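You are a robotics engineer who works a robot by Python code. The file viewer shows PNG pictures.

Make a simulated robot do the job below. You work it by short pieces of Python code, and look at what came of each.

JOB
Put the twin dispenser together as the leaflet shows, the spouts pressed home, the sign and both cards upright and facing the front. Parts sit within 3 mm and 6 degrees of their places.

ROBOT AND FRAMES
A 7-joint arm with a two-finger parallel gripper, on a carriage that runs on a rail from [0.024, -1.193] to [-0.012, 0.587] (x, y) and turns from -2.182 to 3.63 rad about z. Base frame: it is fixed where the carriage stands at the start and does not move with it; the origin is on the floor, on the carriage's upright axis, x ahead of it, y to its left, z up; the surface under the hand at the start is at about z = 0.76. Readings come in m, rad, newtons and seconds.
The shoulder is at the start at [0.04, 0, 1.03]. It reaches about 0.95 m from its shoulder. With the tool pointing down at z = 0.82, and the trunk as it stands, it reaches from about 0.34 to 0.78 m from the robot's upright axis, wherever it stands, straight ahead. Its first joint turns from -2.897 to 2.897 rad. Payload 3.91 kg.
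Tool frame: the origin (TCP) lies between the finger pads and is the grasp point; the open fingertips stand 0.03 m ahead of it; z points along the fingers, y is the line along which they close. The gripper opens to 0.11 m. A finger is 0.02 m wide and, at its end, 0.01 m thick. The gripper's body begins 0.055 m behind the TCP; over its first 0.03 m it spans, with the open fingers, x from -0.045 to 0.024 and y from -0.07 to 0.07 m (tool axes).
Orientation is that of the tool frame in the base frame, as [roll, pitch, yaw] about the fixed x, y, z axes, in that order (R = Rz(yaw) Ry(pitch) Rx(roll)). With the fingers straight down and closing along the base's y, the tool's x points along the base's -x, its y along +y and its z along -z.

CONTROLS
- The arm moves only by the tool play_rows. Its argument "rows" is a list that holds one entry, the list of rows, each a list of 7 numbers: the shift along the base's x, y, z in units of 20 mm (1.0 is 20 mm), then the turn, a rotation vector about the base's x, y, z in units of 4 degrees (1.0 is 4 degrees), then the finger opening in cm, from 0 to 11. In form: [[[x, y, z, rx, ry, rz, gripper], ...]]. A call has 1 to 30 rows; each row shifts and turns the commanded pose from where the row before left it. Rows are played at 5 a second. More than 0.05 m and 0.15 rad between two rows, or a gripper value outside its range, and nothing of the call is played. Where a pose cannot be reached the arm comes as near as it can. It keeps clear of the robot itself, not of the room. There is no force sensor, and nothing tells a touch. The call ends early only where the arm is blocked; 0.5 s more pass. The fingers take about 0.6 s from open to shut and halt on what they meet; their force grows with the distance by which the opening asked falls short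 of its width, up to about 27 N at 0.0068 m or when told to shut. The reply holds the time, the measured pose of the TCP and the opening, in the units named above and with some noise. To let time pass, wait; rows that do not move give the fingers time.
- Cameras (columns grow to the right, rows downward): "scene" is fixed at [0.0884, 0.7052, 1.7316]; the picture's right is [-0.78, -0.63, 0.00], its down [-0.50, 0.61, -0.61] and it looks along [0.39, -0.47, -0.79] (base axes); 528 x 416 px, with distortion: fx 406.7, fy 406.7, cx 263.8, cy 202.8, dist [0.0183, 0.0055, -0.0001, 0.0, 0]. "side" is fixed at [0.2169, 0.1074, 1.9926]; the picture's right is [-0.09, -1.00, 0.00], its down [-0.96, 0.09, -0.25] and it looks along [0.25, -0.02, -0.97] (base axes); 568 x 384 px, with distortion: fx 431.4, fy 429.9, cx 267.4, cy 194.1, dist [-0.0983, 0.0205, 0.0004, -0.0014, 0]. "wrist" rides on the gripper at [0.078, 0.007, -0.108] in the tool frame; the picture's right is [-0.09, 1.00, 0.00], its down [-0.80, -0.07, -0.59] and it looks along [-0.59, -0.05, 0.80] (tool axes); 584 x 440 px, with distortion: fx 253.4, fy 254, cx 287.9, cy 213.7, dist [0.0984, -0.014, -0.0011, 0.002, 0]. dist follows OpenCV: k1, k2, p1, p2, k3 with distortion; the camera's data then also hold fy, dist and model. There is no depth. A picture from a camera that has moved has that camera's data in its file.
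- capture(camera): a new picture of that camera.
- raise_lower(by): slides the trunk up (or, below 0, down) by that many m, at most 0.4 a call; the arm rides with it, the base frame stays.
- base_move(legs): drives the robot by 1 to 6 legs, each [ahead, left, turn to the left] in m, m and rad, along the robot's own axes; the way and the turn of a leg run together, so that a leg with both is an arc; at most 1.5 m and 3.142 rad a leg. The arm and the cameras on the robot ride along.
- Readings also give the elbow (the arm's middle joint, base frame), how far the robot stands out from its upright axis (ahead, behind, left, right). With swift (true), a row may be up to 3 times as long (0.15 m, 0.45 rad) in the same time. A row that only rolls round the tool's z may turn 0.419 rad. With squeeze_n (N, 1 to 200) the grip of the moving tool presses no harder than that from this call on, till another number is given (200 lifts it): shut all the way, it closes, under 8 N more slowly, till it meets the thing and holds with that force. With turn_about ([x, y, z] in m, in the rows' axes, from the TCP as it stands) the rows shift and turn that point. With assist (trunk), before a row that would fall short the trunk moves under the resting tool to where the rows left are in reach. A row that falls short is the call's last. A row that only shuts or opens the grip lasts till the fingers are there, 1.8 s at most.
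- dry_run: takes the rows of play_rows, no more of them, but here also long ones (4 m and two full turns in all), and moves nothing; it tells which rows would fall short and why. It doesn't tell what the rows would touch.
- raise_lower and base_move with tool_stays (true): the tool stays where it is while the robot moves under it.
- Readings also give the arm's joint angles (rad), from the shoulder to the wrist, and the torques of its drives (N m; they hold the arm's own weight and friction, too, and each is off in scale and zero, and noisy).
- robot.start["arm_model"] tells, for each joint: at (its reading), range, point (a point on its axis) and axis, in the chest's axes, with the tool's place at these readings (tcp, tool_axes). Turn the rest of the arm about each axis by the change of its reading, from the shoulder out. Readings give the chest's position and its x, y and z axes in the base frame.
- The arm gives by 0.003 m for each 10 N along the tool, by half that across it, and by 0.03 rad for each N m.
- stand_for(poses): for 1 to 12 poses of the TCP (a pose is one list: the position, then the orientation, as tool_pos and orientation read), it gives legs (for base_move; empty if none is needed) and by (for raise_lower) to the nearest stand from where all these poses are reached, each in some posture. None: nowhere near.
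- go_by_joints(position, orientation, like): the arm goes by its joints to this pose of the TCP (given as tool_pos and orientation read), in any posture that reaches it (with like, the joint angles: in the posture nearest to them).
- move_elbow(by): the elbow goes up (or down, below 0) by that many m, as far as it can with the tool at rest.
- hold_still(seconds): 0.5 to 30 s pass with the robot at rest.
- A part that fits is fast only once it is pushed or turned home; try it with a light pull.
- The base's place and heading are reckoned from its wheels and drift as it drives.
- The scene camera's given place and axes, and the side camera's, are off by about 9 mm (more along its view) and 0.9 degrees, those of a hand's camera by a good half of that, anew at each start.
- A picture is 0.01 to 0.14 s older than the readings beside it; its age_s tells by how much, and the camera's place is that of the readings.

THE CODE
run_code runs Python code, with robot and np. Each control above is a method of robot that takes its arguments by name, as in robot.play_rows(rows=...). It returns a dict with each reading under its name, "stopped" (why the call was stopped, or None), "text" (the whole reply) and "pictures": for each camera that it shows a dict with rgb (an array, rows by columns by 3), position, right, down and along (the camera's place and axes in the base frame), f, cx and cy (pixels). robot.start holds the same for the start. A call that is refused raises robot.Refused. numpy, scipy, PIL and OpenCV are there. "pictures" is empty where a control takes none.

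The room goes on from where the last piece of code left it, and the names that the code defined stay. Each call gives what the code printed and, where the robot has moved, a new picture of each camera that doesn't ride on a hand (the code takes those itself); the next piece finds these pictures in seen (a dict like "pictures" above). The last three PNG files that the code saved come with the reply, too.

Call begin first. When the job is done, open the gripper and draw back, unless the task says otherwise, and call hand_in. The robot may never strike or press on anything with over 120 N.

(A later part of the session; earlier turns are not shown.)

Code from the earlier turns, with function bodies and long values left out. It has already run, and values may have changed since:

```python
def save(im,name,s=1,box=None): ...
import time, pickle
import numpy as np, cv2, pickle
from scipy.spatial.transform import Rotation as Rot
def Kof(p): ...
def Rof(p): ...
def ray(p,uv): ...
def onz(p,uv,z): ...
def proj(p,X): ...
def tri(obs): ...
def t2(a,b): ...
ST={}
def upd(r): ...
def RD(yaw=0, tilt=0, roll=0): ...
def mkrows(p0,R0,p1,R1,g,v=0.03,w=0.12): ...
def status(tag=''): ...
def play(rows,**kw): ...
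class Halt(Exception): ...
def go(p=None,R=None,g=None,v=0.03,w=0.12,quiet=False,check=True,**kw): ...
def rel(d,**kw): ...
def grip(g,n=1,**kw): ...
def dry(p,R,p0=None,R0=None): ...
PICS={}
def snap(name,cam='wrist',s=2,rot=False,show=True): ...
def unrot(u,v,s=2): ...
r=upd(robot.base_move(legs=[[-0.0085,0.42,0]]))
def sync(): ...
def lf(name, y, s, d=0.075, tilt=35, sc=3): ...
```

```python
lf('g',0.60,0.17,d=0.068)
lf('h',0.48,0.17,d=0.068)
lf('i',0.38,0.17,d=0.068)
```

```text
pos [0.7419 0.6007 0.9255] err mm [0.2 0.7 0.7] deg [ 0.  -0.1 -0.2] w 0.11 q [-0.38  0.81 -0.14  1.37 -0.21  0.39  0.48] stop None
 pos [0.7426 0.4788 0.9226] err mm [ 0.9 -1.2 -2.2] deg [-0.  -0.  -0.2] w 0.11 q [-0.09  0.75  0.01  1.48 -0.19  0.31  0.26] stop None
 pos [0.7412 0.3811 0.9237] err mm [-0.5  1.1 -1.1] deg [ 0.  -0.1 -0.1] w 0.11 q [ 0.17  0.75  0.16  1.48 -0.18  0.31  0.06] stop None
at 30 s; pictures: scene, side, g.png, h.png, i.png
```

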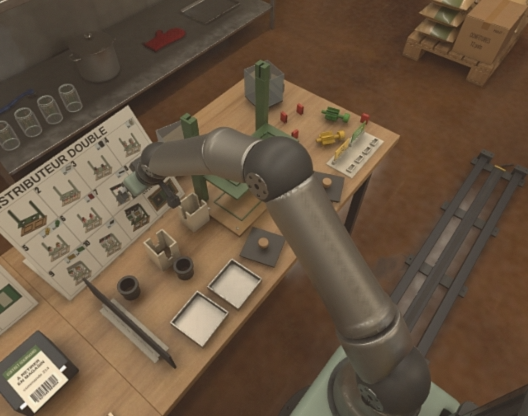

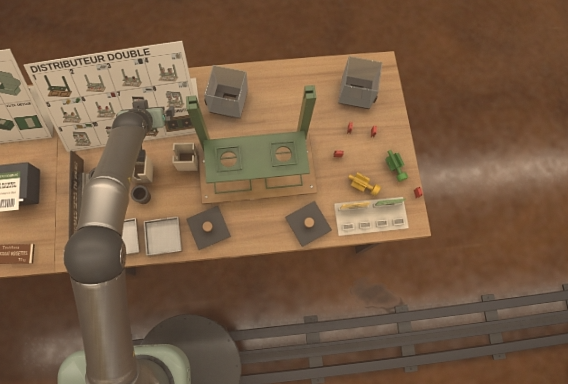

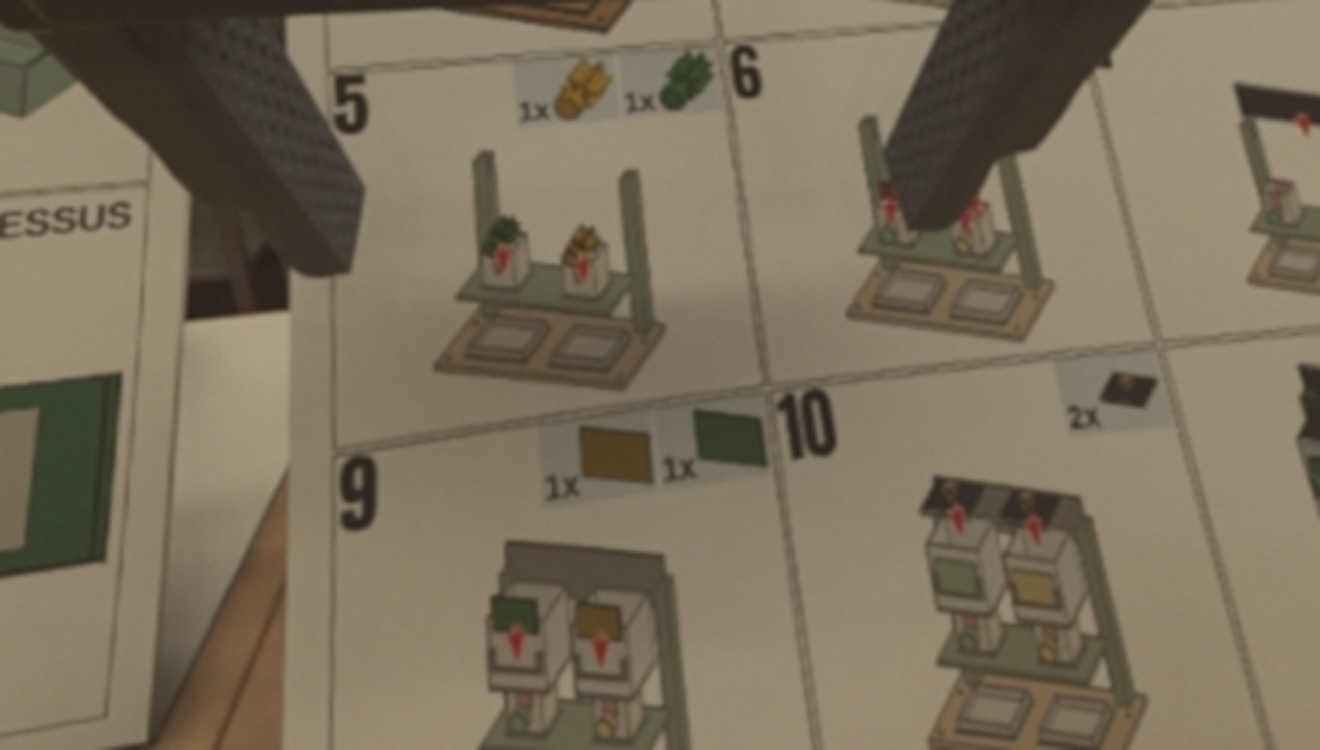

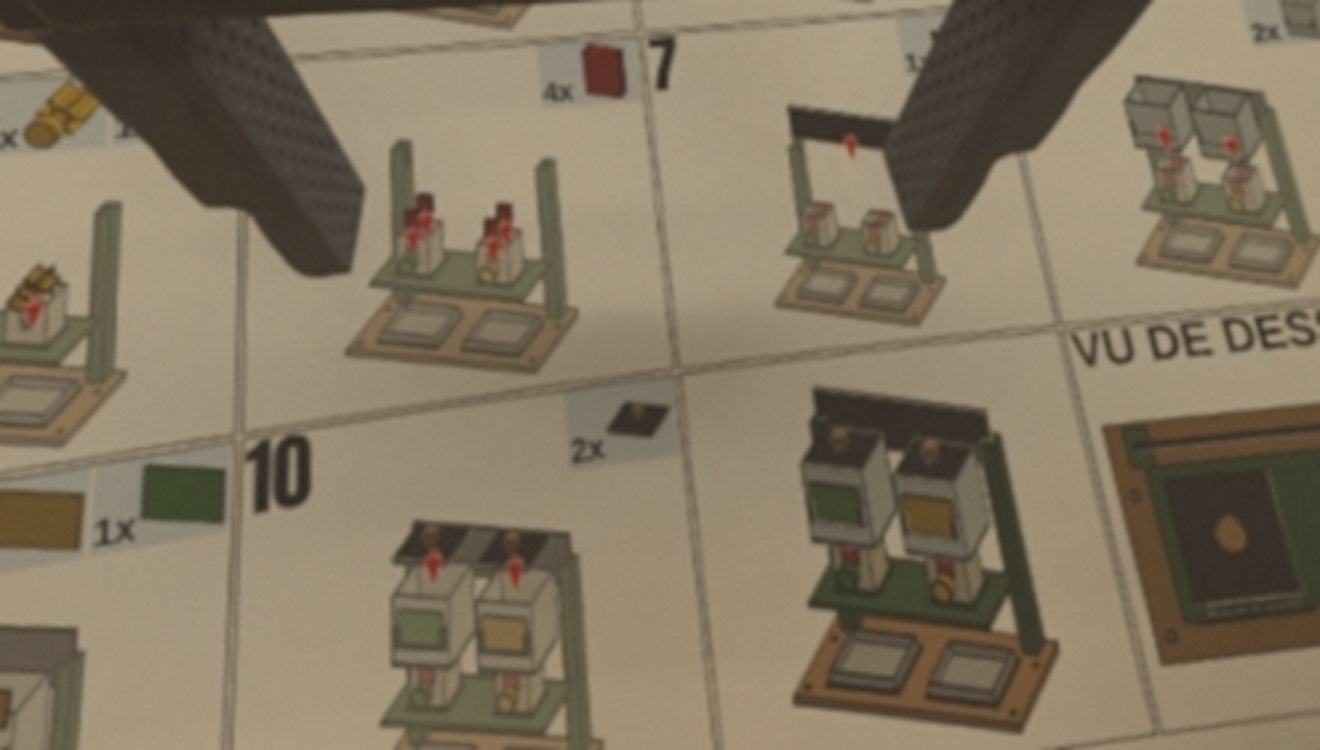

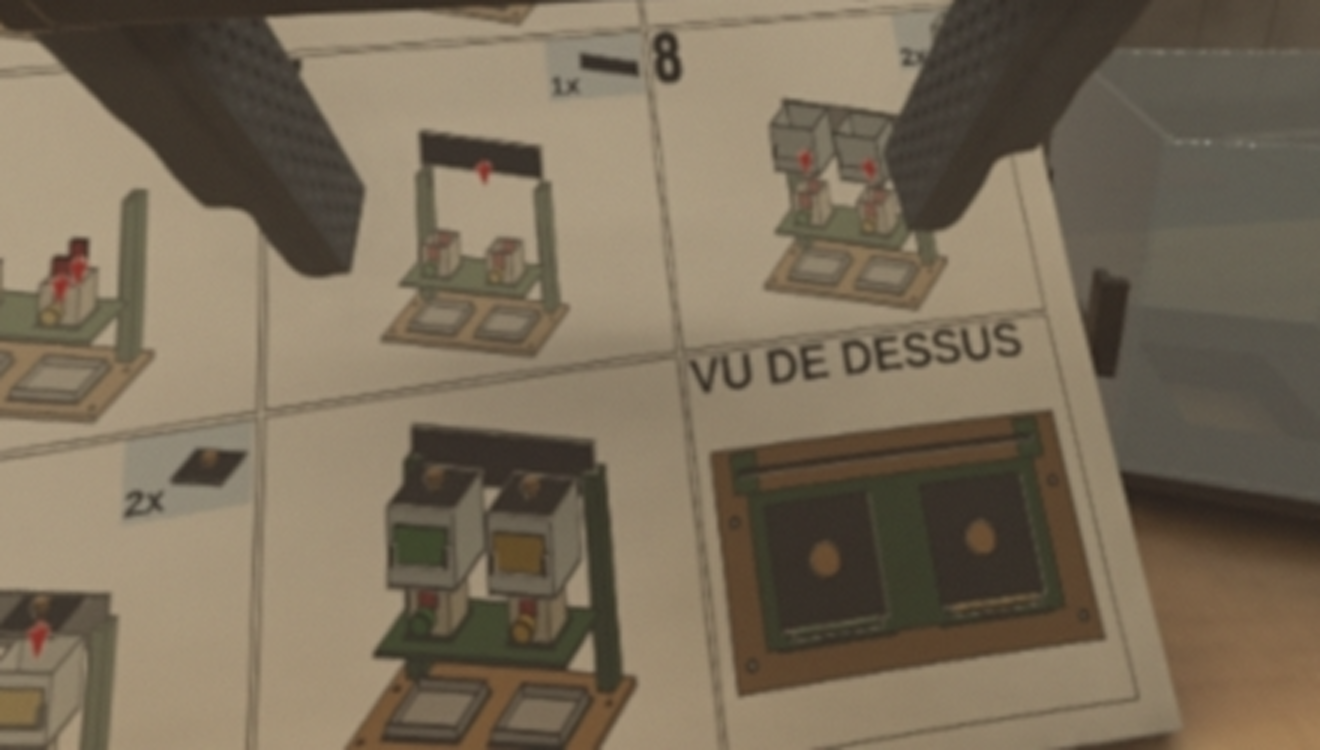

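```python
go([0.62,0.45,1.05],RD(0,20))
go([0.58,0.45,0.98],RD(0,0))
def look(name,p=None,R=None,s=2.4,box=(0,180,584,440),show=True,**kw):
    if p is not None or R is not None: go(p,R,quiet=True,**kw)
    r=upd(robot.hold_still(seconds=0.5))
    snap(name,show=False)
    if show: save(PICS[name]['rgb'][::-1,::-1],name+'.png',s,box)
look('l1')
look('l2',[0.46,0.47,0.95],RD(0,0))
look('l3',[0.56,0.54,0.97],RD(70,10))
```

```text
pos [0.6188 0.4531 1.0525] err mm [-1.2  3.1  2.5] deg [-0.  -0.5  0.1] w 0.11 q [ 0.1   0.39  0.22  1.64 -0.15  0.77  0.16] stop None
 pos [0.5809 0.451  0.981 ] err mm [0.9 1.  1. ] deg [-0.  -0.1  0. ] w 0.11 q [ 0.1   0.53  0.21  1.59 -0.13  1.03  0.14] stop None
at 38 s; pictures: scene, side, l1.png, l2.png, l3.png
```

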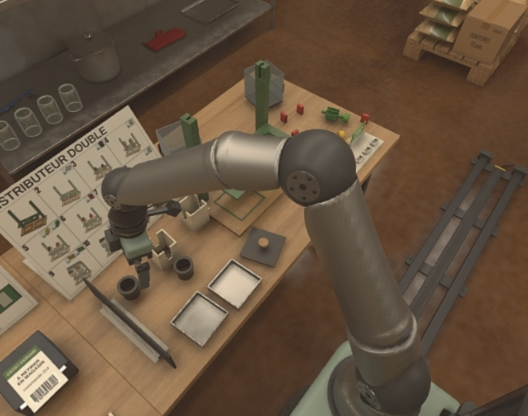

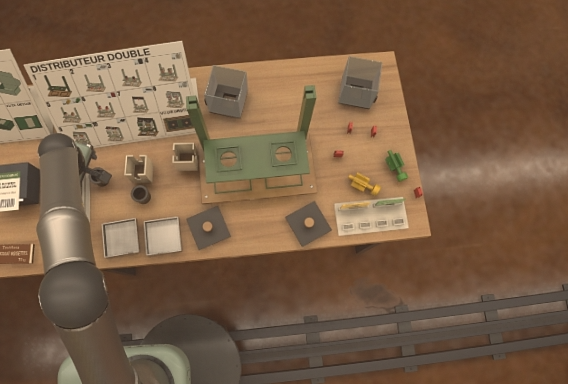

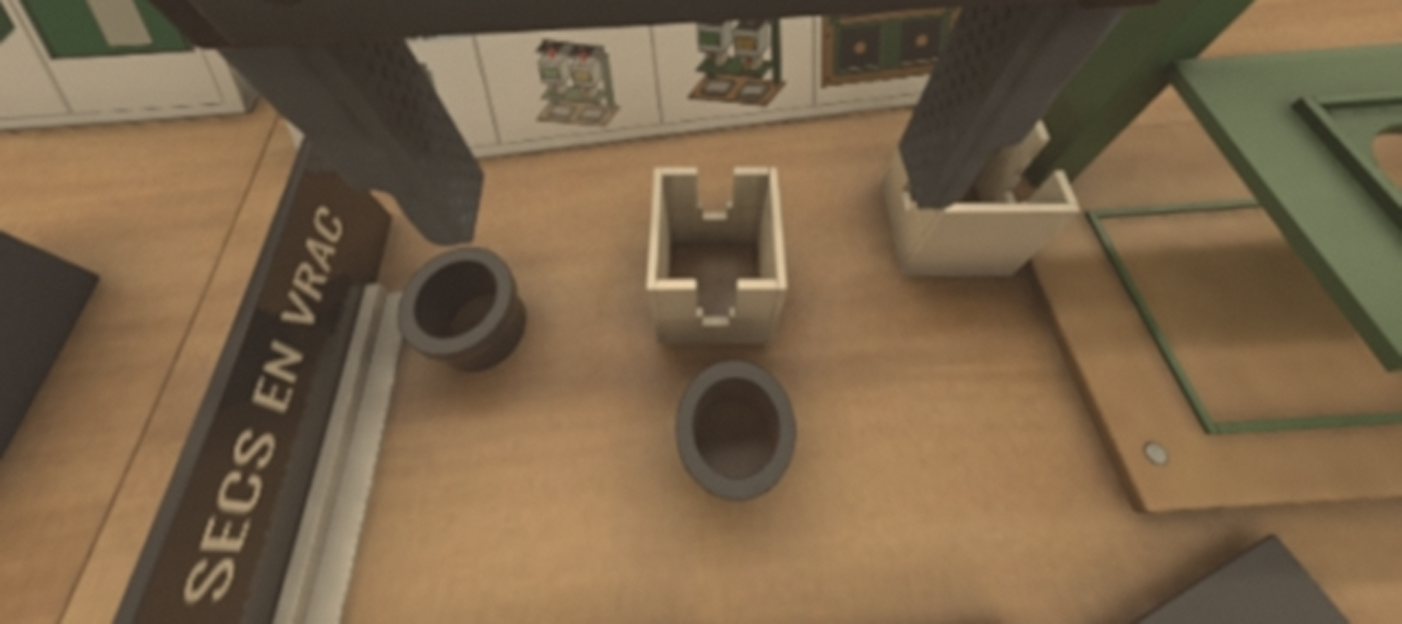

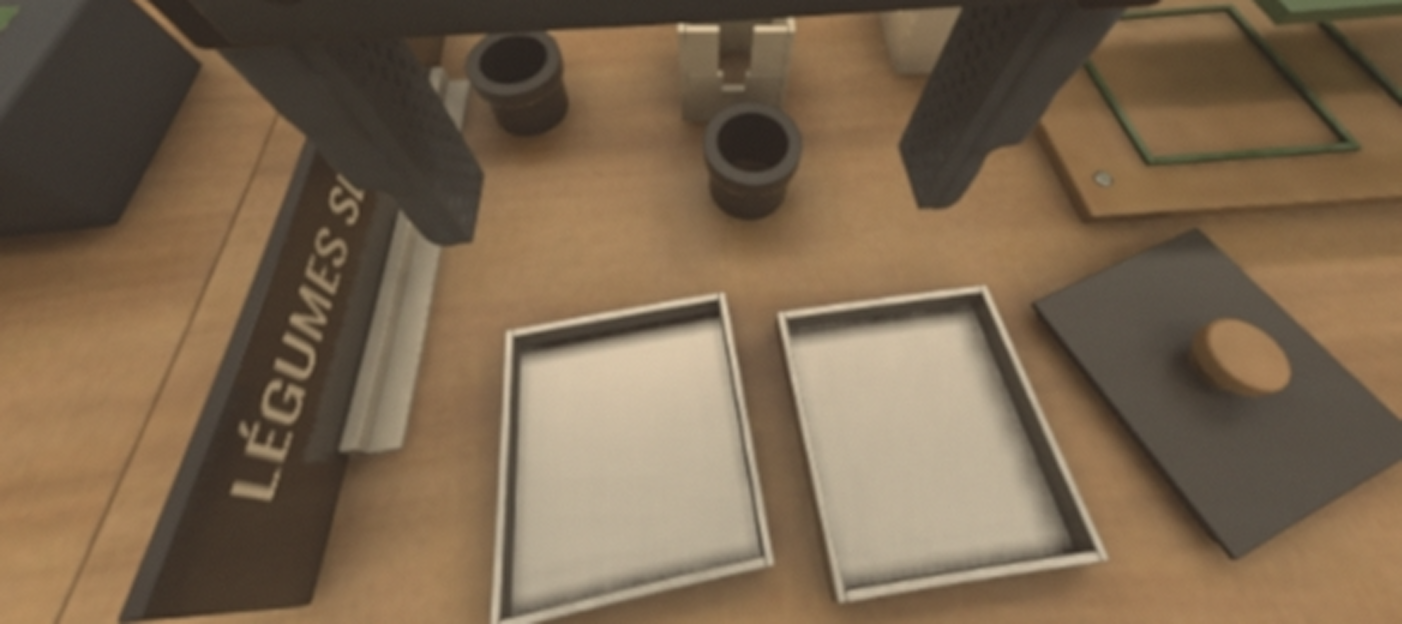

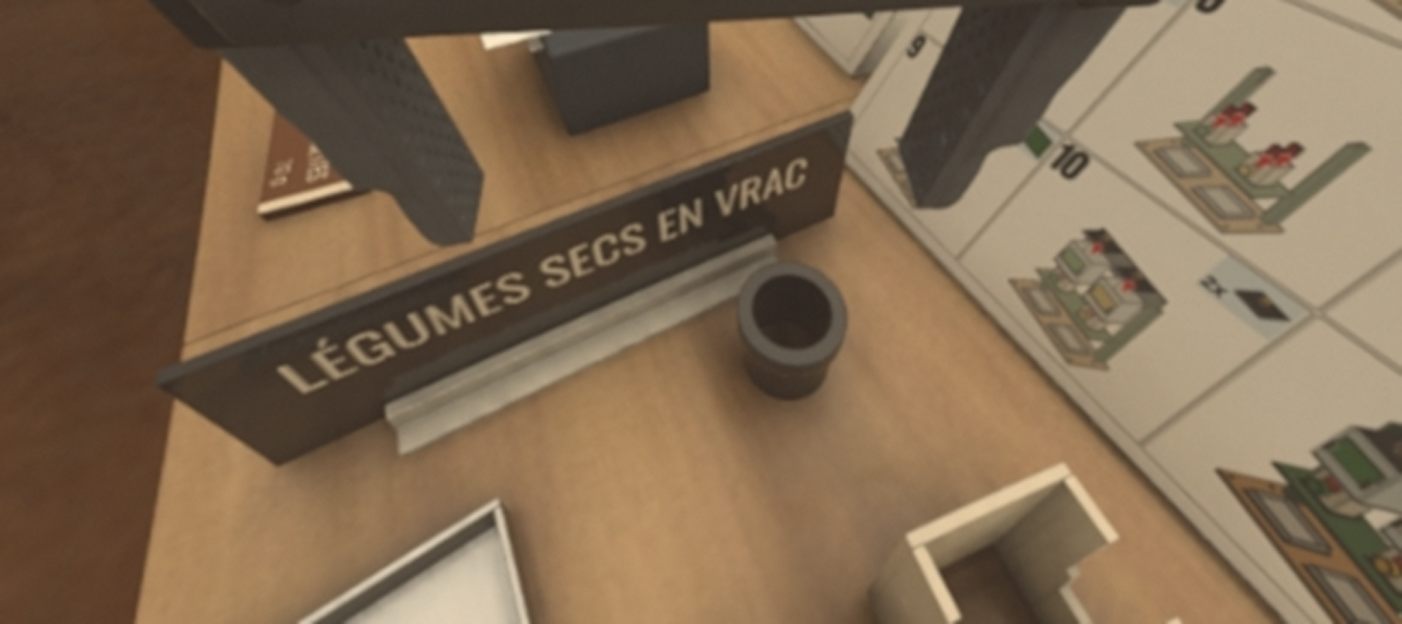

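```python
go([0.5,0.45,1.10],RD(0,0))
go([0.42,0.43,1.18],RD(0,0))
r=upd(robot.base_move(legs=[[0.004,-0.22,0]]));print(r['text']);sync()
look('m1',[0.5,0.10,1.10],RD(0,0))
look('m2',[0.62,0.10,1.05],RD(0,0))
look('m3',[0.50,0.10,0.95],RD(0,20))
```

```text
pos [0.4994 0.4507 1.0986] err mm [-0.6  0.7 -1.4] deg [-0.   0.1 -0.1] w 0.11 q [ 0.17  0.22  0.27  1.71 -0.06  1.22  0.11] stop None
 pos [0.4215 0.4304 1.1798] err mm [ 1.5  0.4 -0.2] deg [-0.  -0.1  0. ] w 0.11 q [ 0.22 -0.03  0.24  1.77  0.01  1.4   0.01] stop None
clock: 43.7
tool_pos: [0.4249, 0.207, 1.1786]
orientation: [-3.141, -0.001, 3.138]
grip_width: 0.11
joint angles: [0.222, -0.024, 0.239, 1.768, 0.005, 1.4, 0.009]
joint torques: [-0.13, -8.88, -0.46, -7.65, 0.07, 0.04, 0.01]
elbow: [0.0639, 0.2062, 1.4114]
trunk travel left (down, up): [-0.474, 0.116]
robot x, y, heading: [-0.0056, 0.2063, -0.013]
stands out: [0.475, 0.209, 0.596, 1.611]
chest position: [-0.0051, 0.2039, 1.029]
chest axes: [[0.9999, -0.0112, 0.0001], [0.0112, 0.9999, 0.0], [-0.0001, 0.0, 1.0]]
at 51 s; pictures: scene, side, m1.png, m2.png, m3.png
```

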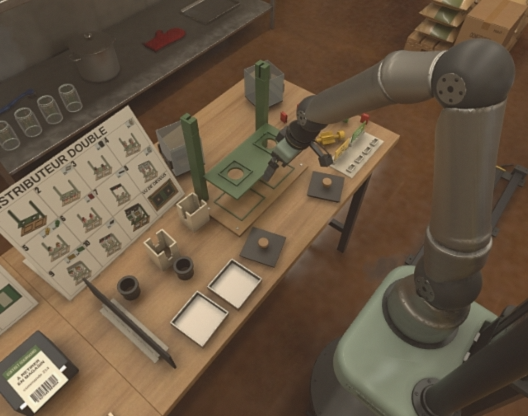

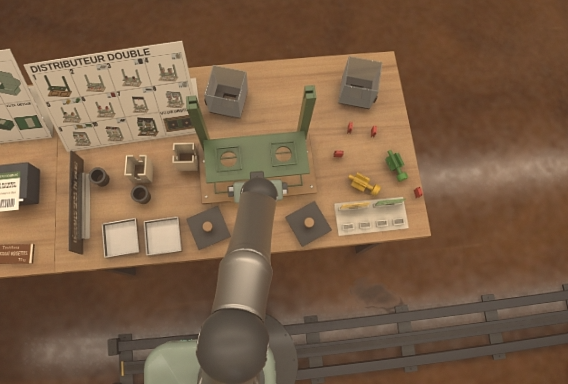

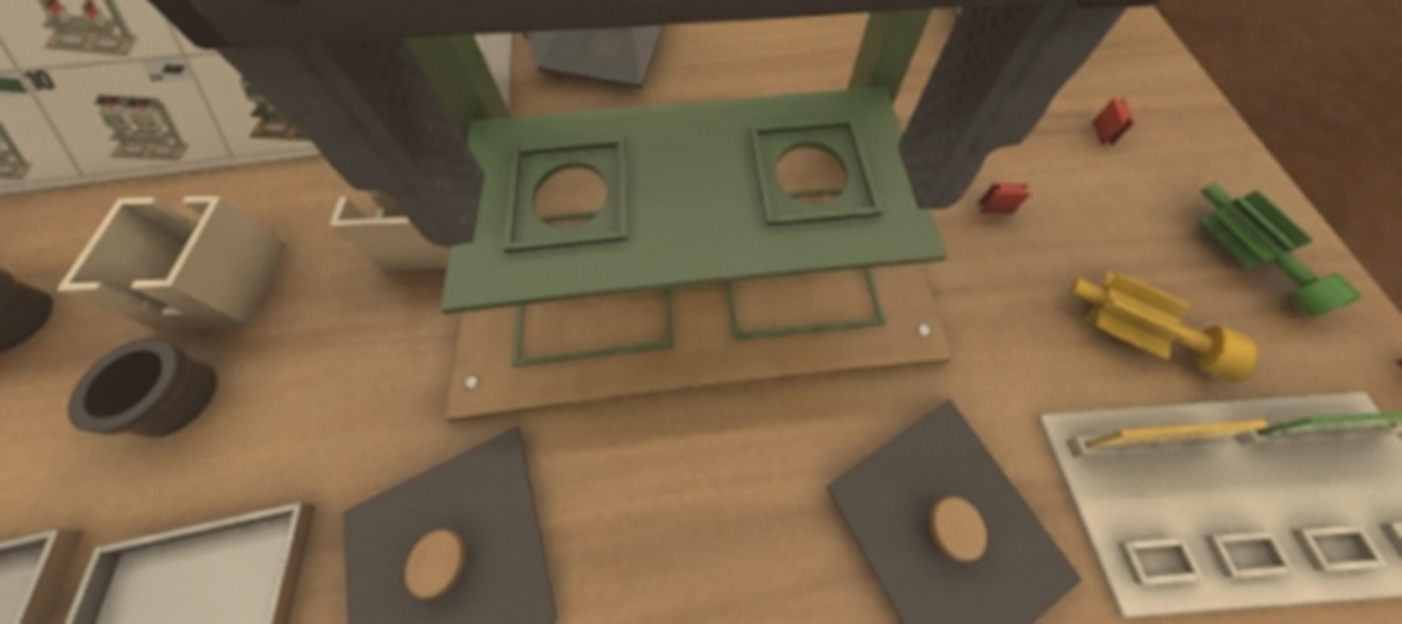

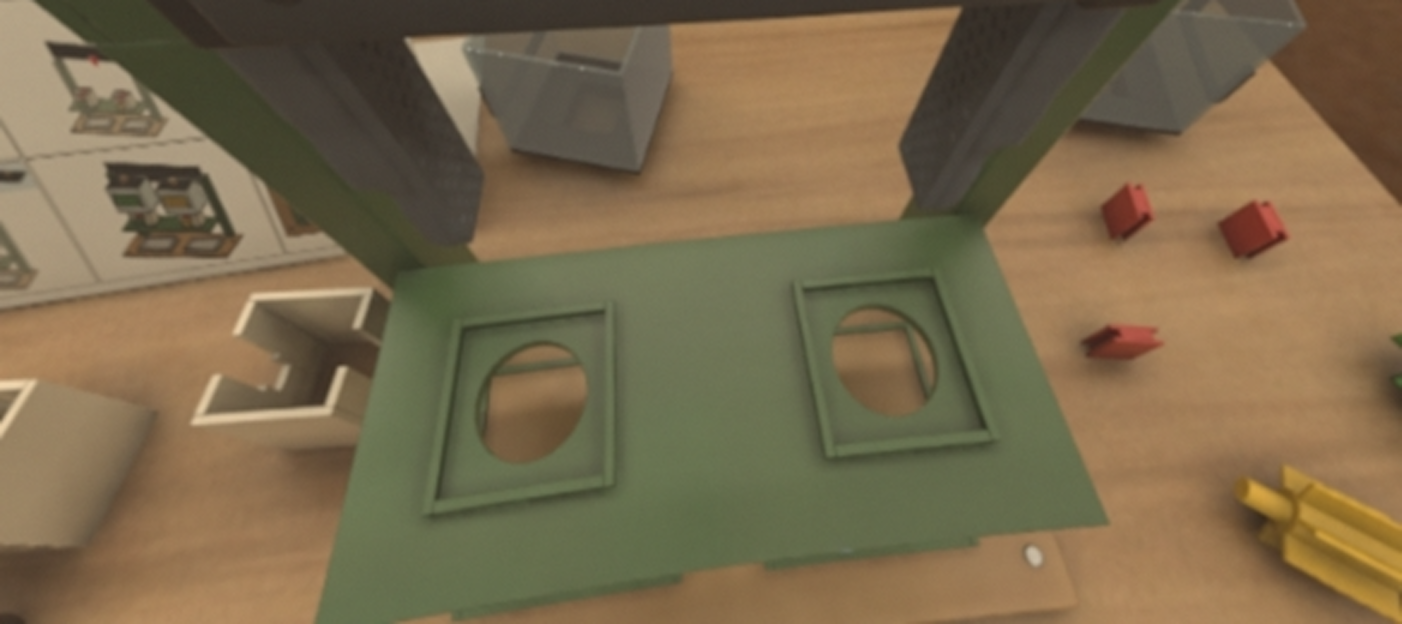

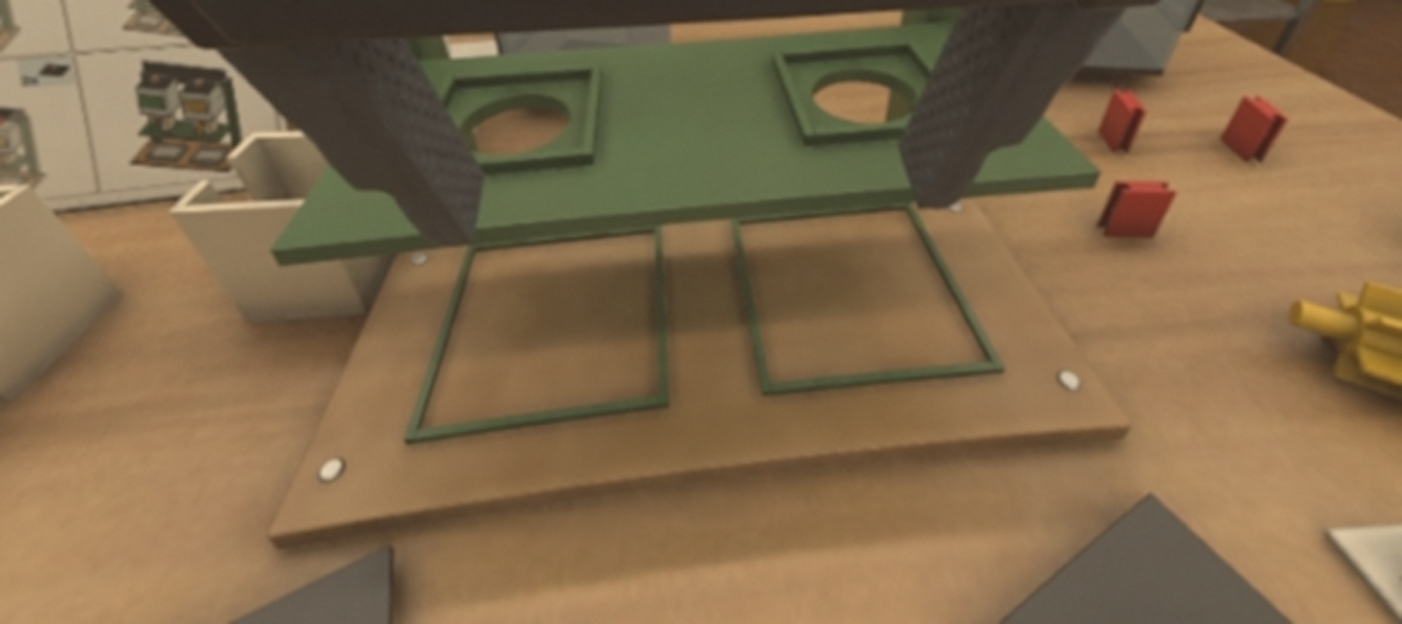

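```python
poses=[([0.50,0.10,1.02],0,0,0),([0.50,0.16,1.02],-40,10,0),([0.52,0.20,1.04],-80,10,0),([0.50,0.04,1.02],40,10,0),([0.52,0.0,1.04],80,10,0),
([0.52,0.10,1.05],0,-15,0),([0.48,0.20,1.0],0,15,-15),([0.48,0.30,0.98],0,10,0),([0.48,0.30,0.98],45,0,0),([0.52,0.36,1.0],0,20,15),([0.50,0.40,1.0],-50,10,0),([0.52,0.36,1.02],-90,10,0),([0.45,0.25,1.1],0,10,0),([0.45,0.0,1.05],0,10,15),([0.48,-0.15,1.0],0,0,0),([0.50,-0.12,0.98],-45,10,0)]
for i,(P,yw,tl,rl) in enumerate(poses):
    look('c%d'%i,P,RD(yw,tl,rl),show=False);status(i)
def sheet(names,fn,cols=3,s=0.85):
    ims=[cv2.resize(PICS[n]['rgb'][::-1,::-1][180:],None,fx=s,fy=s,interpolation=cv2.INTER_AREA) for n in names]
    while len(ims)%cols: ims.append(ims[0]*0)
    save(np.vstack([np.hstack(ims[i:i+cols]) for i in range(0,len(ims),cols)]),fn)
sheet(['c%d'%i for i in range(16)],'sh.png')
```

```text
0 pos [0.5005 0.1023 1.022 ] err mm [0.5 2.3 2. ] deg [ 0.3 -0.1 -0.2] w 0.11 q [ 0.32  0.3   0.14  1.82 -0.04  1.03 -0.17] stop None
1 pos [0.5014 0.1633 1.0203] err mm [1.4 3.3 0.3] deg [0.  0.1 0.1] w 0.11 q [ 0.07  0.22  0.05  1.94 -0.16  0.85  0.76] stop None
2 pos [0.5214 0.2013 1.0406] err mm [1.4 1.3 0.6] deg [ 0.2 -0.1 -0.2] w 0.11 q [-0.11  0.29 -0.04  1.77 -0.18  1.06  1.55] stop None
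3 pos [0.5005 0.0425 1.0207] err mm [0.5 2.5 0.7] deg [ 0.   0.1 -0.1] w 0.11 q [ 0.6   0.31  0.26  1.83  0.09  0.93 -1.12] stop None
4 pos [0.5208 0.0032 1.0395] err mm [ 0.8  3.2 -0.5] deg [-0.1  0.1 -0.1] w 0.11 q [ 0.71  0.45  0.36  1.58  0.02  1.18 -1.79] stop None
5 pos [0.5214 0.1037 1.0529] err mm [1.4 3.7 2.9] deg [ 0.2 -0.1 -0.1] w 0.11 q [ 0.24  0.45  0.09  1.51 -0.08  1.43 -0.15] stop None
6 pos [0.4807 0.1996 1.0036] err mm [ 0.7 -0.4  3.6] deg [ 0.2 -0.  -0.3] w 0.11 q [-0.05  0.16  0.09  2.12 -0.48  0.69  0.44] stop None
7 pos [0.4784 0.3028 0.9826] err mm [-1.6  2.8  2.6] deg [ 0.1 -0.   0.2] w 0.11 q [-0.06  0.23  0.21  2.06 -0.14  0.7   0.35] stop None
8 pos [0.4802 0.3017 0.9811] err mm [0.2 1.7 1.1] deg [0.1 0.  0.1] w 0.11 q [ 0.07  0.32  0.35  1.94 -0.14  0.91 -0.45] stop None
9 pos [0.5209 0.3623 1.0019] err mm [0.9 2.3 1.9] deg [0.3 0.2 0.4] w 0.11 q [-0.    0.25  0.3   2.02  0.18  0.48  0.17] stop None
10 pos [0.5002 0.4029 1.0005] err mm [0.2 2.9 0.5] deg [ 0.  -0.2  0.2] w 0.11 q [-0.52  0.37 -0.04  1.78 -0.2   0.95  1.45] stop None
11 pos [0.5193 0.3639 1.0196] err mm [-0.7  3.9 -0.4] deg [ 0.3 -0.1 -0.1] w 0.11 q [-0.51  0.42 -0.15  1.66 -0.11  1.13  1.98] stop None
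12 pos [0.4518 0.252  1.1011] err mm [1.8 2.  1.1] deg [ 0.4 -0.   0. ] w 0.11 q [-0.22 -0.   -0.08  1.98 -0.02  0.99  0.14] stop None
13 pos [0.4488 0.0025 1.0491] err mm [-1.2  2.5 -0.9] deg [ 0.1 -0.   0.1] w 0.11 q [ 0.25  0.25 -0.39  1.86  0.46  1.11 -0.83] stop None
14 pos [ 0.4781 -0.1486  1.001 ] err mm [-1.9  1.4  1. ] deg [ 0.2 -0.1 -0. ] w 0.11 q [ 0.35  0.58 -0.45  1.5   0.27  1.13 -0.87] stop None
15 pos [ 0.4997 -0.1204  0.9806] err mm [-0.3 -0.4  0.6] deg [ 0.  -0.1  0.1] w 0.11 q [ 0.12  0.56 -0.65  1.67  0.41  0.87 -0.13] stop None
at 91 s; pictures: scene, side, sh.png
```

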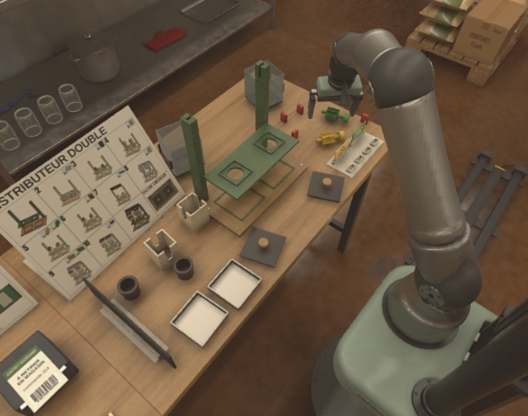

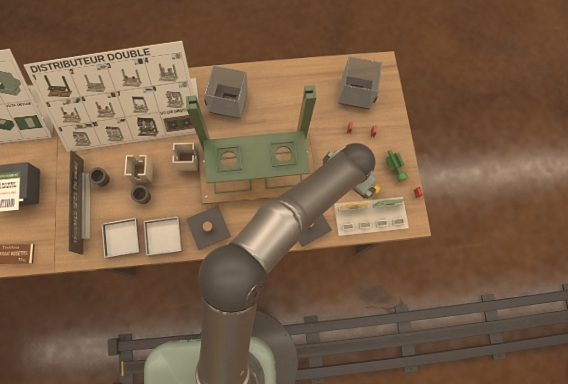

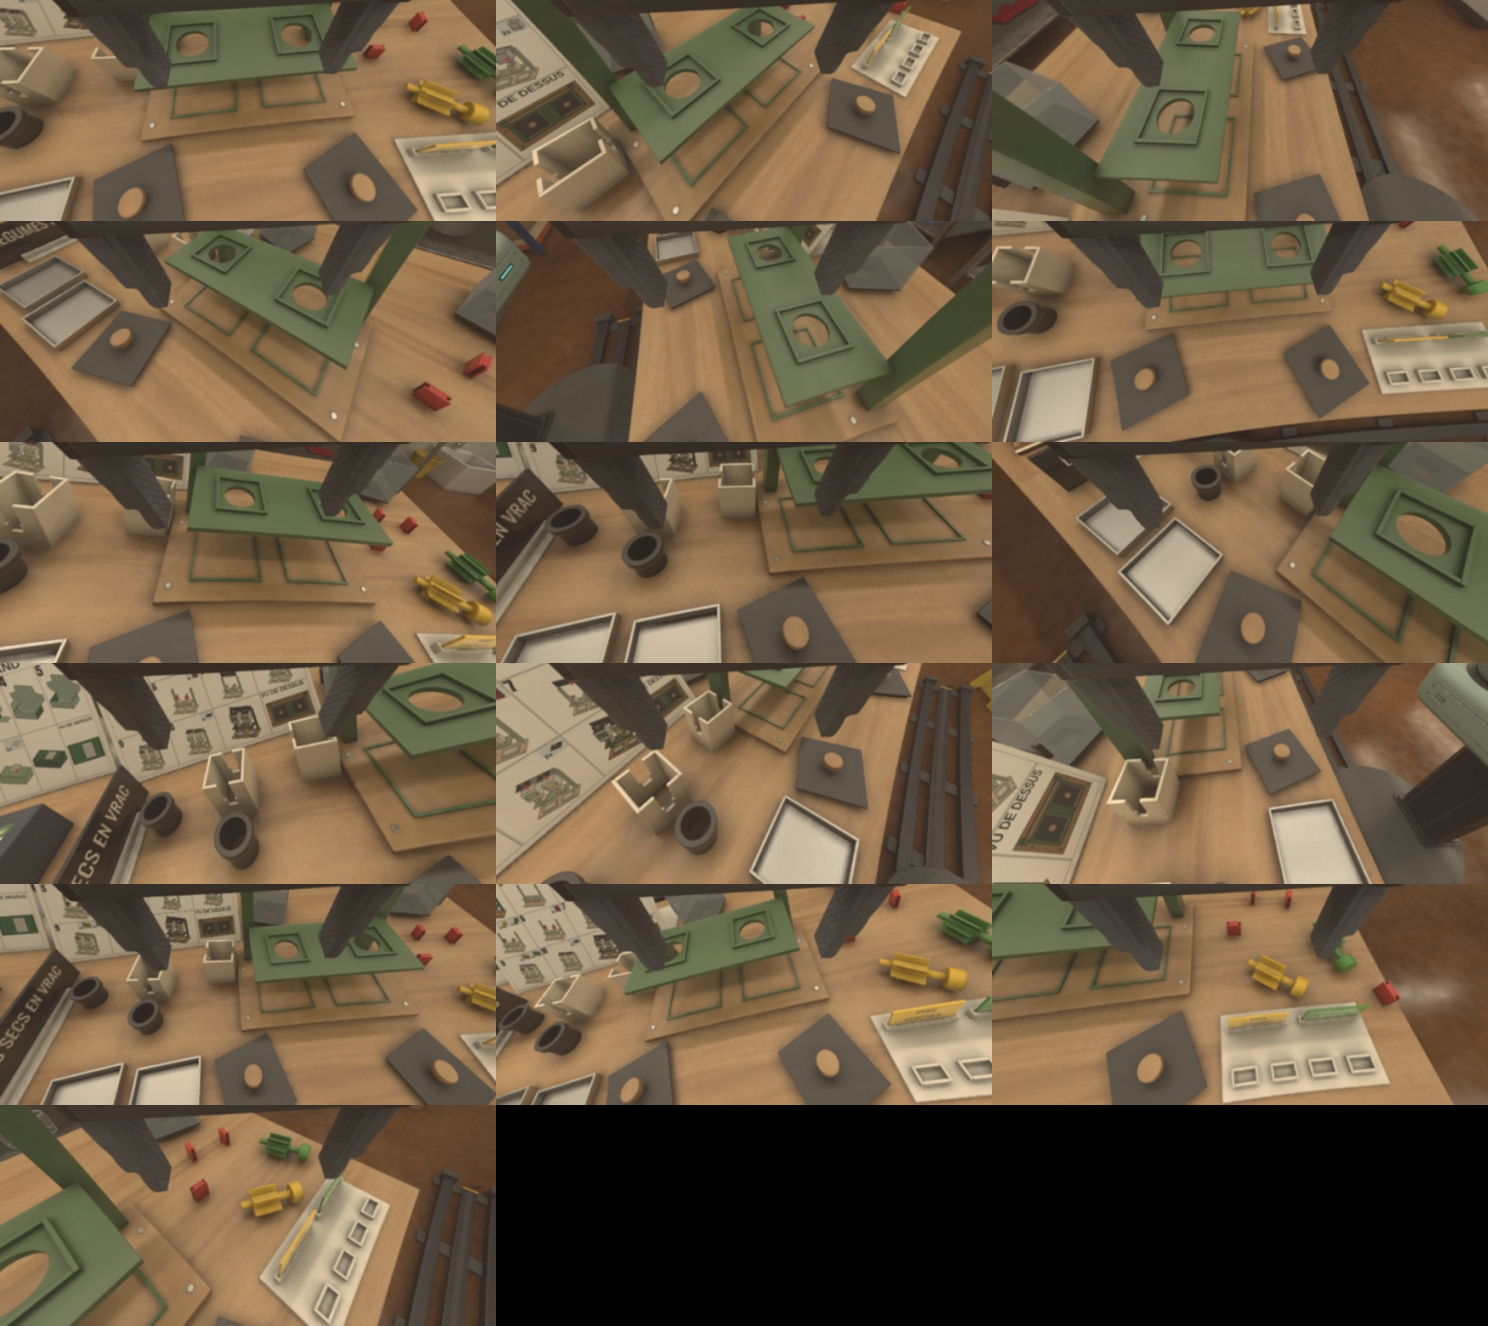

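```python
L=[];M=[];t=time.time()
for i in range(10):
    r=robot.capture(camera='wrist');p=r['pictures']['wrist']
    L.append(np.r_[p['position'],p['along'],p['right']])
print(time.time()-t,r.keys())
print(np.array(L))
for i in range(6):
    r=upd(robot.hold_still(seconds=0.5));M.append(np.r_[r['tool_pos'],r['orientation'],r['grip_width'],r['joint angles']])
    p=robot.capture(camera='wrist')['pictures']['wrist']
    print(M[-1],ST['R'].T@(p['position']-ST['pos']))
print(ST['R'].T@Rof(p))
```

```text
16.250677585601807 dict_keys(['stopped', 'text', 'taken', 'pictures'])
[[ 0.437  -0.0469  1.0739  0.4784 -0.5445 -0.6889  0.7629  0.6461  0.0192]
 [ 0.437  -0.0469  1.0739  0.4784 -0.5445 -0.6889  0.7629  0.6461  0.0192]
 [ 0.437  -0.0469  1.0739  0.4784 -0.5445 -0.6889  0.7629  0.6461  0.0192]
 [ 0.437  -0.0469  1.0739  0.4784 -0.5445 -0.6889  0.7629  0.6461  0.0192]
 [ 0.437  -0.0469  1.0739  0.4784 -0.5445 -0.6889  0.7629  0.6461  0.0192]
 [ 0.437  -0.0469  1.0739  0.4784 -0.5445 -0.6889  0.7629  0.6461  0.0192]
 [ 0.437  -0.0469  1.0739  0.4784 -0.5445 -0.6889  0.7629  0.6461  0.0192]
 [ 0.437  -0.0469  1.0739  0.4784 -0.5445 -0.6889  0.7629  0.6461  0.0192]
 [ 0.437  -0.0469  1.0739  0.4784 -0.5445 -0.6889  0.7629  0.6461  0.0192]
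 [ 0.437  -0.0469  1.0739  0.4784 -0.5445 -0.6889  0.7629  0.6461  0.0192]]
[ 0.4997 -0.1204  0.9806  3.14    0.175   2.358   0.11    0.117   0.56   -0.646   1.67    0.41    0.867  -0.131 ] [ 0.0785  0.0079 -0.1086]
[ 0.4997 -0.1204  0.9806  3.14    0.175   2.358   0.11    0.117   0.56   -0.646   1.67    0.41    0.867  -0.131 ] [ 0.0786  0.0078 -0.1086]
[ 0.4997 -0.1204  0.9806  3.14    0.175   2.358   0.11    0.117   0.56   -0.646   1.67    0.41    0.867  -0.131 ] [ 0.0785  0.0079 -0.1086]
[ 0.4997 -0.1204  0.9806  3.14    0.175   2.358   0.11    0.117   0.56   -0.646   1.67    0.41    0.867  -0.131 ] [ 0.0785  0.0079 -0.1086]
[ 0.4997 -0.1204  0.9806  3.14    0.175   2.358   0.11    0.117   0.56   -0.646   1.67    0.41    0.867  -0.131 ] [ 0.0785  0.0079 -0.1086]
[ 0.4997 -0.1204  0.9806  3.14    0.175   2.358   0.11    0.117   0.56   -0.646   1.67    0.41    0.867  -0.131 ] [ 0.0785  0.0079 -0.1086]
[[-0.0864 -0.8012 -0.5922]
 [ 0.9962 -0.0709 -0.0493]
 [-0.0025 -0.5943  0.8042]]
at 94 s; pictures: scene, side
```

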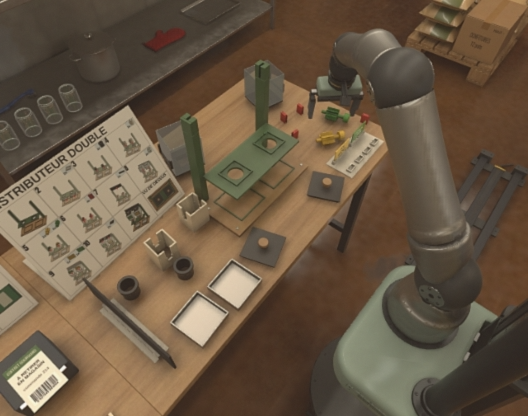

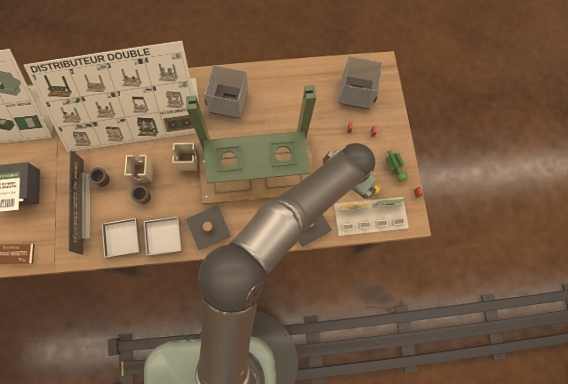

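```python
for n,p in PICS.items():
    o=p['tR'].T@(p['position']-p['tcp']);Rc=p['tR'].T@Rof(p)
    print(n,(o*1000).round(1),np.degrees(Rot.from_matrix(Rc).as_rotvec()).round(2),'cam vs cmd',((p['position']-p['cp']-p['cR']@[.078,.007,-.108])*1000).round(1))
```

```text
a [  77.5    6.5 -108.5] [-27.51 -30.32  91.47] cam vs cmd [-1.6  1.3 -1.1]
b [  78.9    8.7 -108.3] [-27.65 -30.22  91.6 ] cam vs cmd [-0.8  1.1  2.5]
c [  77.3    7.5 -107.8] [-27.71 -30.19  91.58] cam vs cmd [ 0.7  2.5 -0.9]
d [  78.1    8.4 -109.1] [-27.5  -29.99  91.52] cam vs cmd [-0.3  2.2 -0.5]
e [  77.4    7.6 -107.1] [-27.6  -30.21  91.53] cam vs cmd [ 1.6  1.6 -0.5]
f [  78.4    6.2 -107.6] [-27.72 -30.21  91.5 ] cam vs cmd [0.1 1.2 1.9]
g [  77.8    8.6 -107.8] [-27.51 -30.16  91.46] cam vs cmd [0.4 2.7 0.4]
h [  77.6    8.6 -108.8] [-27.64 -30.25  91.42] cam vs cmd [ 0.8  0.9 -1.3]
i [  76.7    7.1 -109.4] [-27.54 -30.18  91.53] cam vs cmd [-0.3  1.3  0.7]
l1 [  76.3    9.3 -107.4] [-27.78 -30.1   91.5 ] cam vs cmd [2.5 3.5 0.7]
l2 [  77.     6.3 -107.8] [-27.62 -30.05  91.47] cam vs cmd [2.  2.5 0.3]
l3 [  76.2    6.4 -107.1] [-27.73 -30.21  91.45] cam vs cmd [ 2.2  0.3 -0. ]
m1 [  77.8    7.1 -107.2] [-27.55 -30.17  91.59] cam vs cmd [-0.7  3.2  3.3]
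m2 [  77.2    7.7 -109.1] [-27.55 -30.05  91.55] cam vs cmd [2.  3.6 1.7]
m3 [  76.1    7.3 -109.6] [-27.5  -30.23  91.47] cam vs cmd [0.9 1.4 3.2]
c0 [  76.4    9.5 -108.4] [-27.5  -30.34  91.46] cam vs cmd [2.  4.6 2.4]
c1 [  77.5    6.5 -108.5] [-27.66 -30.09  91.56] cam vs cmd [1.5 2.5 1. ]
c2 [  79.1    8.  -108.5] [-27.5  -30.18  91.5 ] cam vs cmd [2.3 2.4 1.2]
c3 [  76.3    8.3 -108.1] [-27.57 -30.08  91.4 ] cam vs cmd [1.  4.7 1.3]
c4 [  75.8    6.9 -108.9] [-27.63 -30.07  91.54] cam vs cmd [1.3 5.4 1. ]
c5 [  77.7    5.7 -106.2] [-27.61 -30.16  91.46] cam vs cmd [1. 2. 1.]
c6 [  76.     7.9 -109.1] [-27.66 -30.21  91.41] cam vs cmd [2.5 1.1 5. ]
c7 [  76.2    5.7 -108.8] [-27.58 -30.26  91.54] cam vs cmd [-0.   1.   3.7]
c8 [  77.9    8.8 -108.3] [-27.48 -30.16  91.44] cam vs cmd [-0.9  2.7  1.3]
c9 [  77.6    7.7 -107.7] [-27.71 -30.24  91.49] cam vs cmd [1.8 1.9 2.3]
c10 [  77.4    8.  -108.4] [-27.68 -30.16  91.53] cam vs cmd [0.7 3.  0.8]
c11 [  76.7    8.2 -108.9] [-27.6  -30.15  91.51] cam vs cmd [0.5 2.2 1.3]
c12 [  78.5    7.  -108.6] [-27.55 -30.19  91.47] cam vs cmd [1.2 1.3 1.6]
c13 [  76.     7.5 -107.7] [-27.65 -30.02  91.5 ] cam vs cmd [ 0.8  2.7 -0.8]
c14 [  76.3    6.7 -108.3] [-27.47 -30.2   91.61] cam vs cmd [-0.4  0.8  1.2]
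c15 [  78.6    8.  -108.6] [-27.73 -30.01  91.46] cam vs cmd [-0.4  0.6  1.1]
at 94 s; pictures: none, as the robot has not moved
```

```python
LIB2=r'''
def ortho(p,z,x0,x1,y0,y1,res=0.0005,img=None,mask=False):
    # top view: up = +x, left = +y
    xs=np.arange(x1,x0,-res);ys=np.arange(y1,y0,-res)
    X,Y=np.meshgrid(xs,ys,indexing='ij')
    P=np.stack([X,Y,np.full_like(X,z)],-1)
    return sample(p,P,img)
def projf(p,P):
    c=(P-np.array(p['position']))@Rof(p)
    zz=np.where(c[...,2]>1e-3,c[...,2],np.nan)
    x=c[...,0]/zz;y=c[...,1]/zz;r2=x*x+y*y
    k1,k2,p1,p2,k3=p['dist']
    s=1+k1*r2+k2*r2*r2+k3*r2**3
    s=np.where(r2<2.6,s,np.nan)
    u=(x*s+2*p1*x*y+p2*(r2+2*x*x))*p['f']+p['cx'];v=(y*s+p1*(r2+2*y*y)+2*p2*x*y)*p.get('fy',p['f'])+p['cy']
    return np.stack([u,v],-1)
def sample(p,P,img=None):
    uv=np.nan_to_num(projf(p,P),nan=-100).astype(np.float32)
    return cv2.remap(p['rgb'] if img is None else img,uv[...,0],uv[...,1],cv2.INTER_CUBIC)
'''
open('/workdir/lib2.py','w').write(LIB2);exec(LIB2)
names=['m1','m2','m3']+['c%d'%i for i in range(16)]
GM=np.zeros((440,584),np.uint8)
poly=np.array([(0,330),(120,300),(175,262),(240,205),(310,195),(365,340),(410,345),(420,400),(380,495),(800,475),(765,380),(770,318),(810,310),(890,380),(1020,480),(1168,600),(1168,880),(0,880)])
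poly=np.array([(0,690),(130,620),(165,555),(200,515),(235,505),(310,400),(345,385),(372,342),(410,340),(425,400),(385,500),(825,478),(762,385),(768,315),(812,310),(840,350),(880,365),(985,475),(1015,478),(1055,525),(1100,600),(1168,680),(1168,880),(0,880)])
cv2.fillPoly(GM,[(poly/2).astype(np.int32)],255);GM=cv2.dilate(GM,np.ones((7,7),np.uint8));FREE=255-GM
im=PICS['m1']['rgb'].copy();im[GM>0]//=3;save(im,'mask.png',1.5)
sift=cv2.SIFT_create(contrastThreshold=0.01)
FE={}
for n in names:
    p=PICS[n];res=0.0008;x1=0.9;y1=0.7
    o=ortho(p,0.78,0.3,x1,-0.45,y1,res);m=ortho(p,0.78,0.3,x1,-0.45,y1,res,img=FREE)
    m=cv2.erode((m>200).astype(np.uint8)*255,np.ones((13,13),np.uint8))
    k,d=sift.detectAndCompute(cv2.cvtColor(o,cv2.COLOR_RGB2GRAY),m)
    keep=[i for i,q in enumerate(k) if q.size<16]
    P=np.array([[x1-k[i].pt[1]*res,y1-k[i].pt[0]*res,0.78] for i in keep])
    FE[n]=(projf(p,P),d[keep],np.array([k[i].angle for i in keep]));print(n,len(keep),end='; ')
MT=[]
bf=cv2.BFMatcher()
for i,a_ in enumerate(names):
    for b_ in names[i+1:]:
        pa,pb=PICS[a_],PICS[b_];ua,da,aa=FE[a_];ub,db,ab=FE[b_]
        for m1,m2 in bf.knnMatch(da,db,k=2):
            if m1.distance<0.8*m2.distance and m1.distance<220 and abs((aa[m1.queryIdx]-ab[m1.trainIdx]+180)%360-180)<20:
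                X,e=tri([(pa,ua[m1.queryIdx]),(pb,ub[m1.trainIdx])])
                if 0.73<X[2]<0.92 and np.abs(e).max()<6: MT.append((a_,b_,ua[m1.queryIdx],ub[m1.trainIdx],X))
print(len(MT));print(np.histogram([m[4][2] for m in MT],bins=19,range=(0.73,0.92)))
```

```text
m1 585; m2 548; m3 334; c0 466; c1 488; c2 255; c3 294; c4 262; c5 457; c6 456; c7 353; c8 211; c9 521; c10 498; c11 418; c12 605; c13 582; c14 399; c15 438; 2259
(array([ 40,  73, 331, 460, 397, 229, 196,  99,  67,  63,  77,  42,  15,   6,  20,  72,  41,  24,   7]), array([0.73, 0.74, 0.75, 0.76, 0.77, 0.78, 0.79, 0.8 , 0.81, 0.82, 0.83, 0.84, 0.85, 0.86, 0.87, 0.88, 0.89, 0.9 , 0.91, 0.92]))
at 94 s; pictures: mask.png
```

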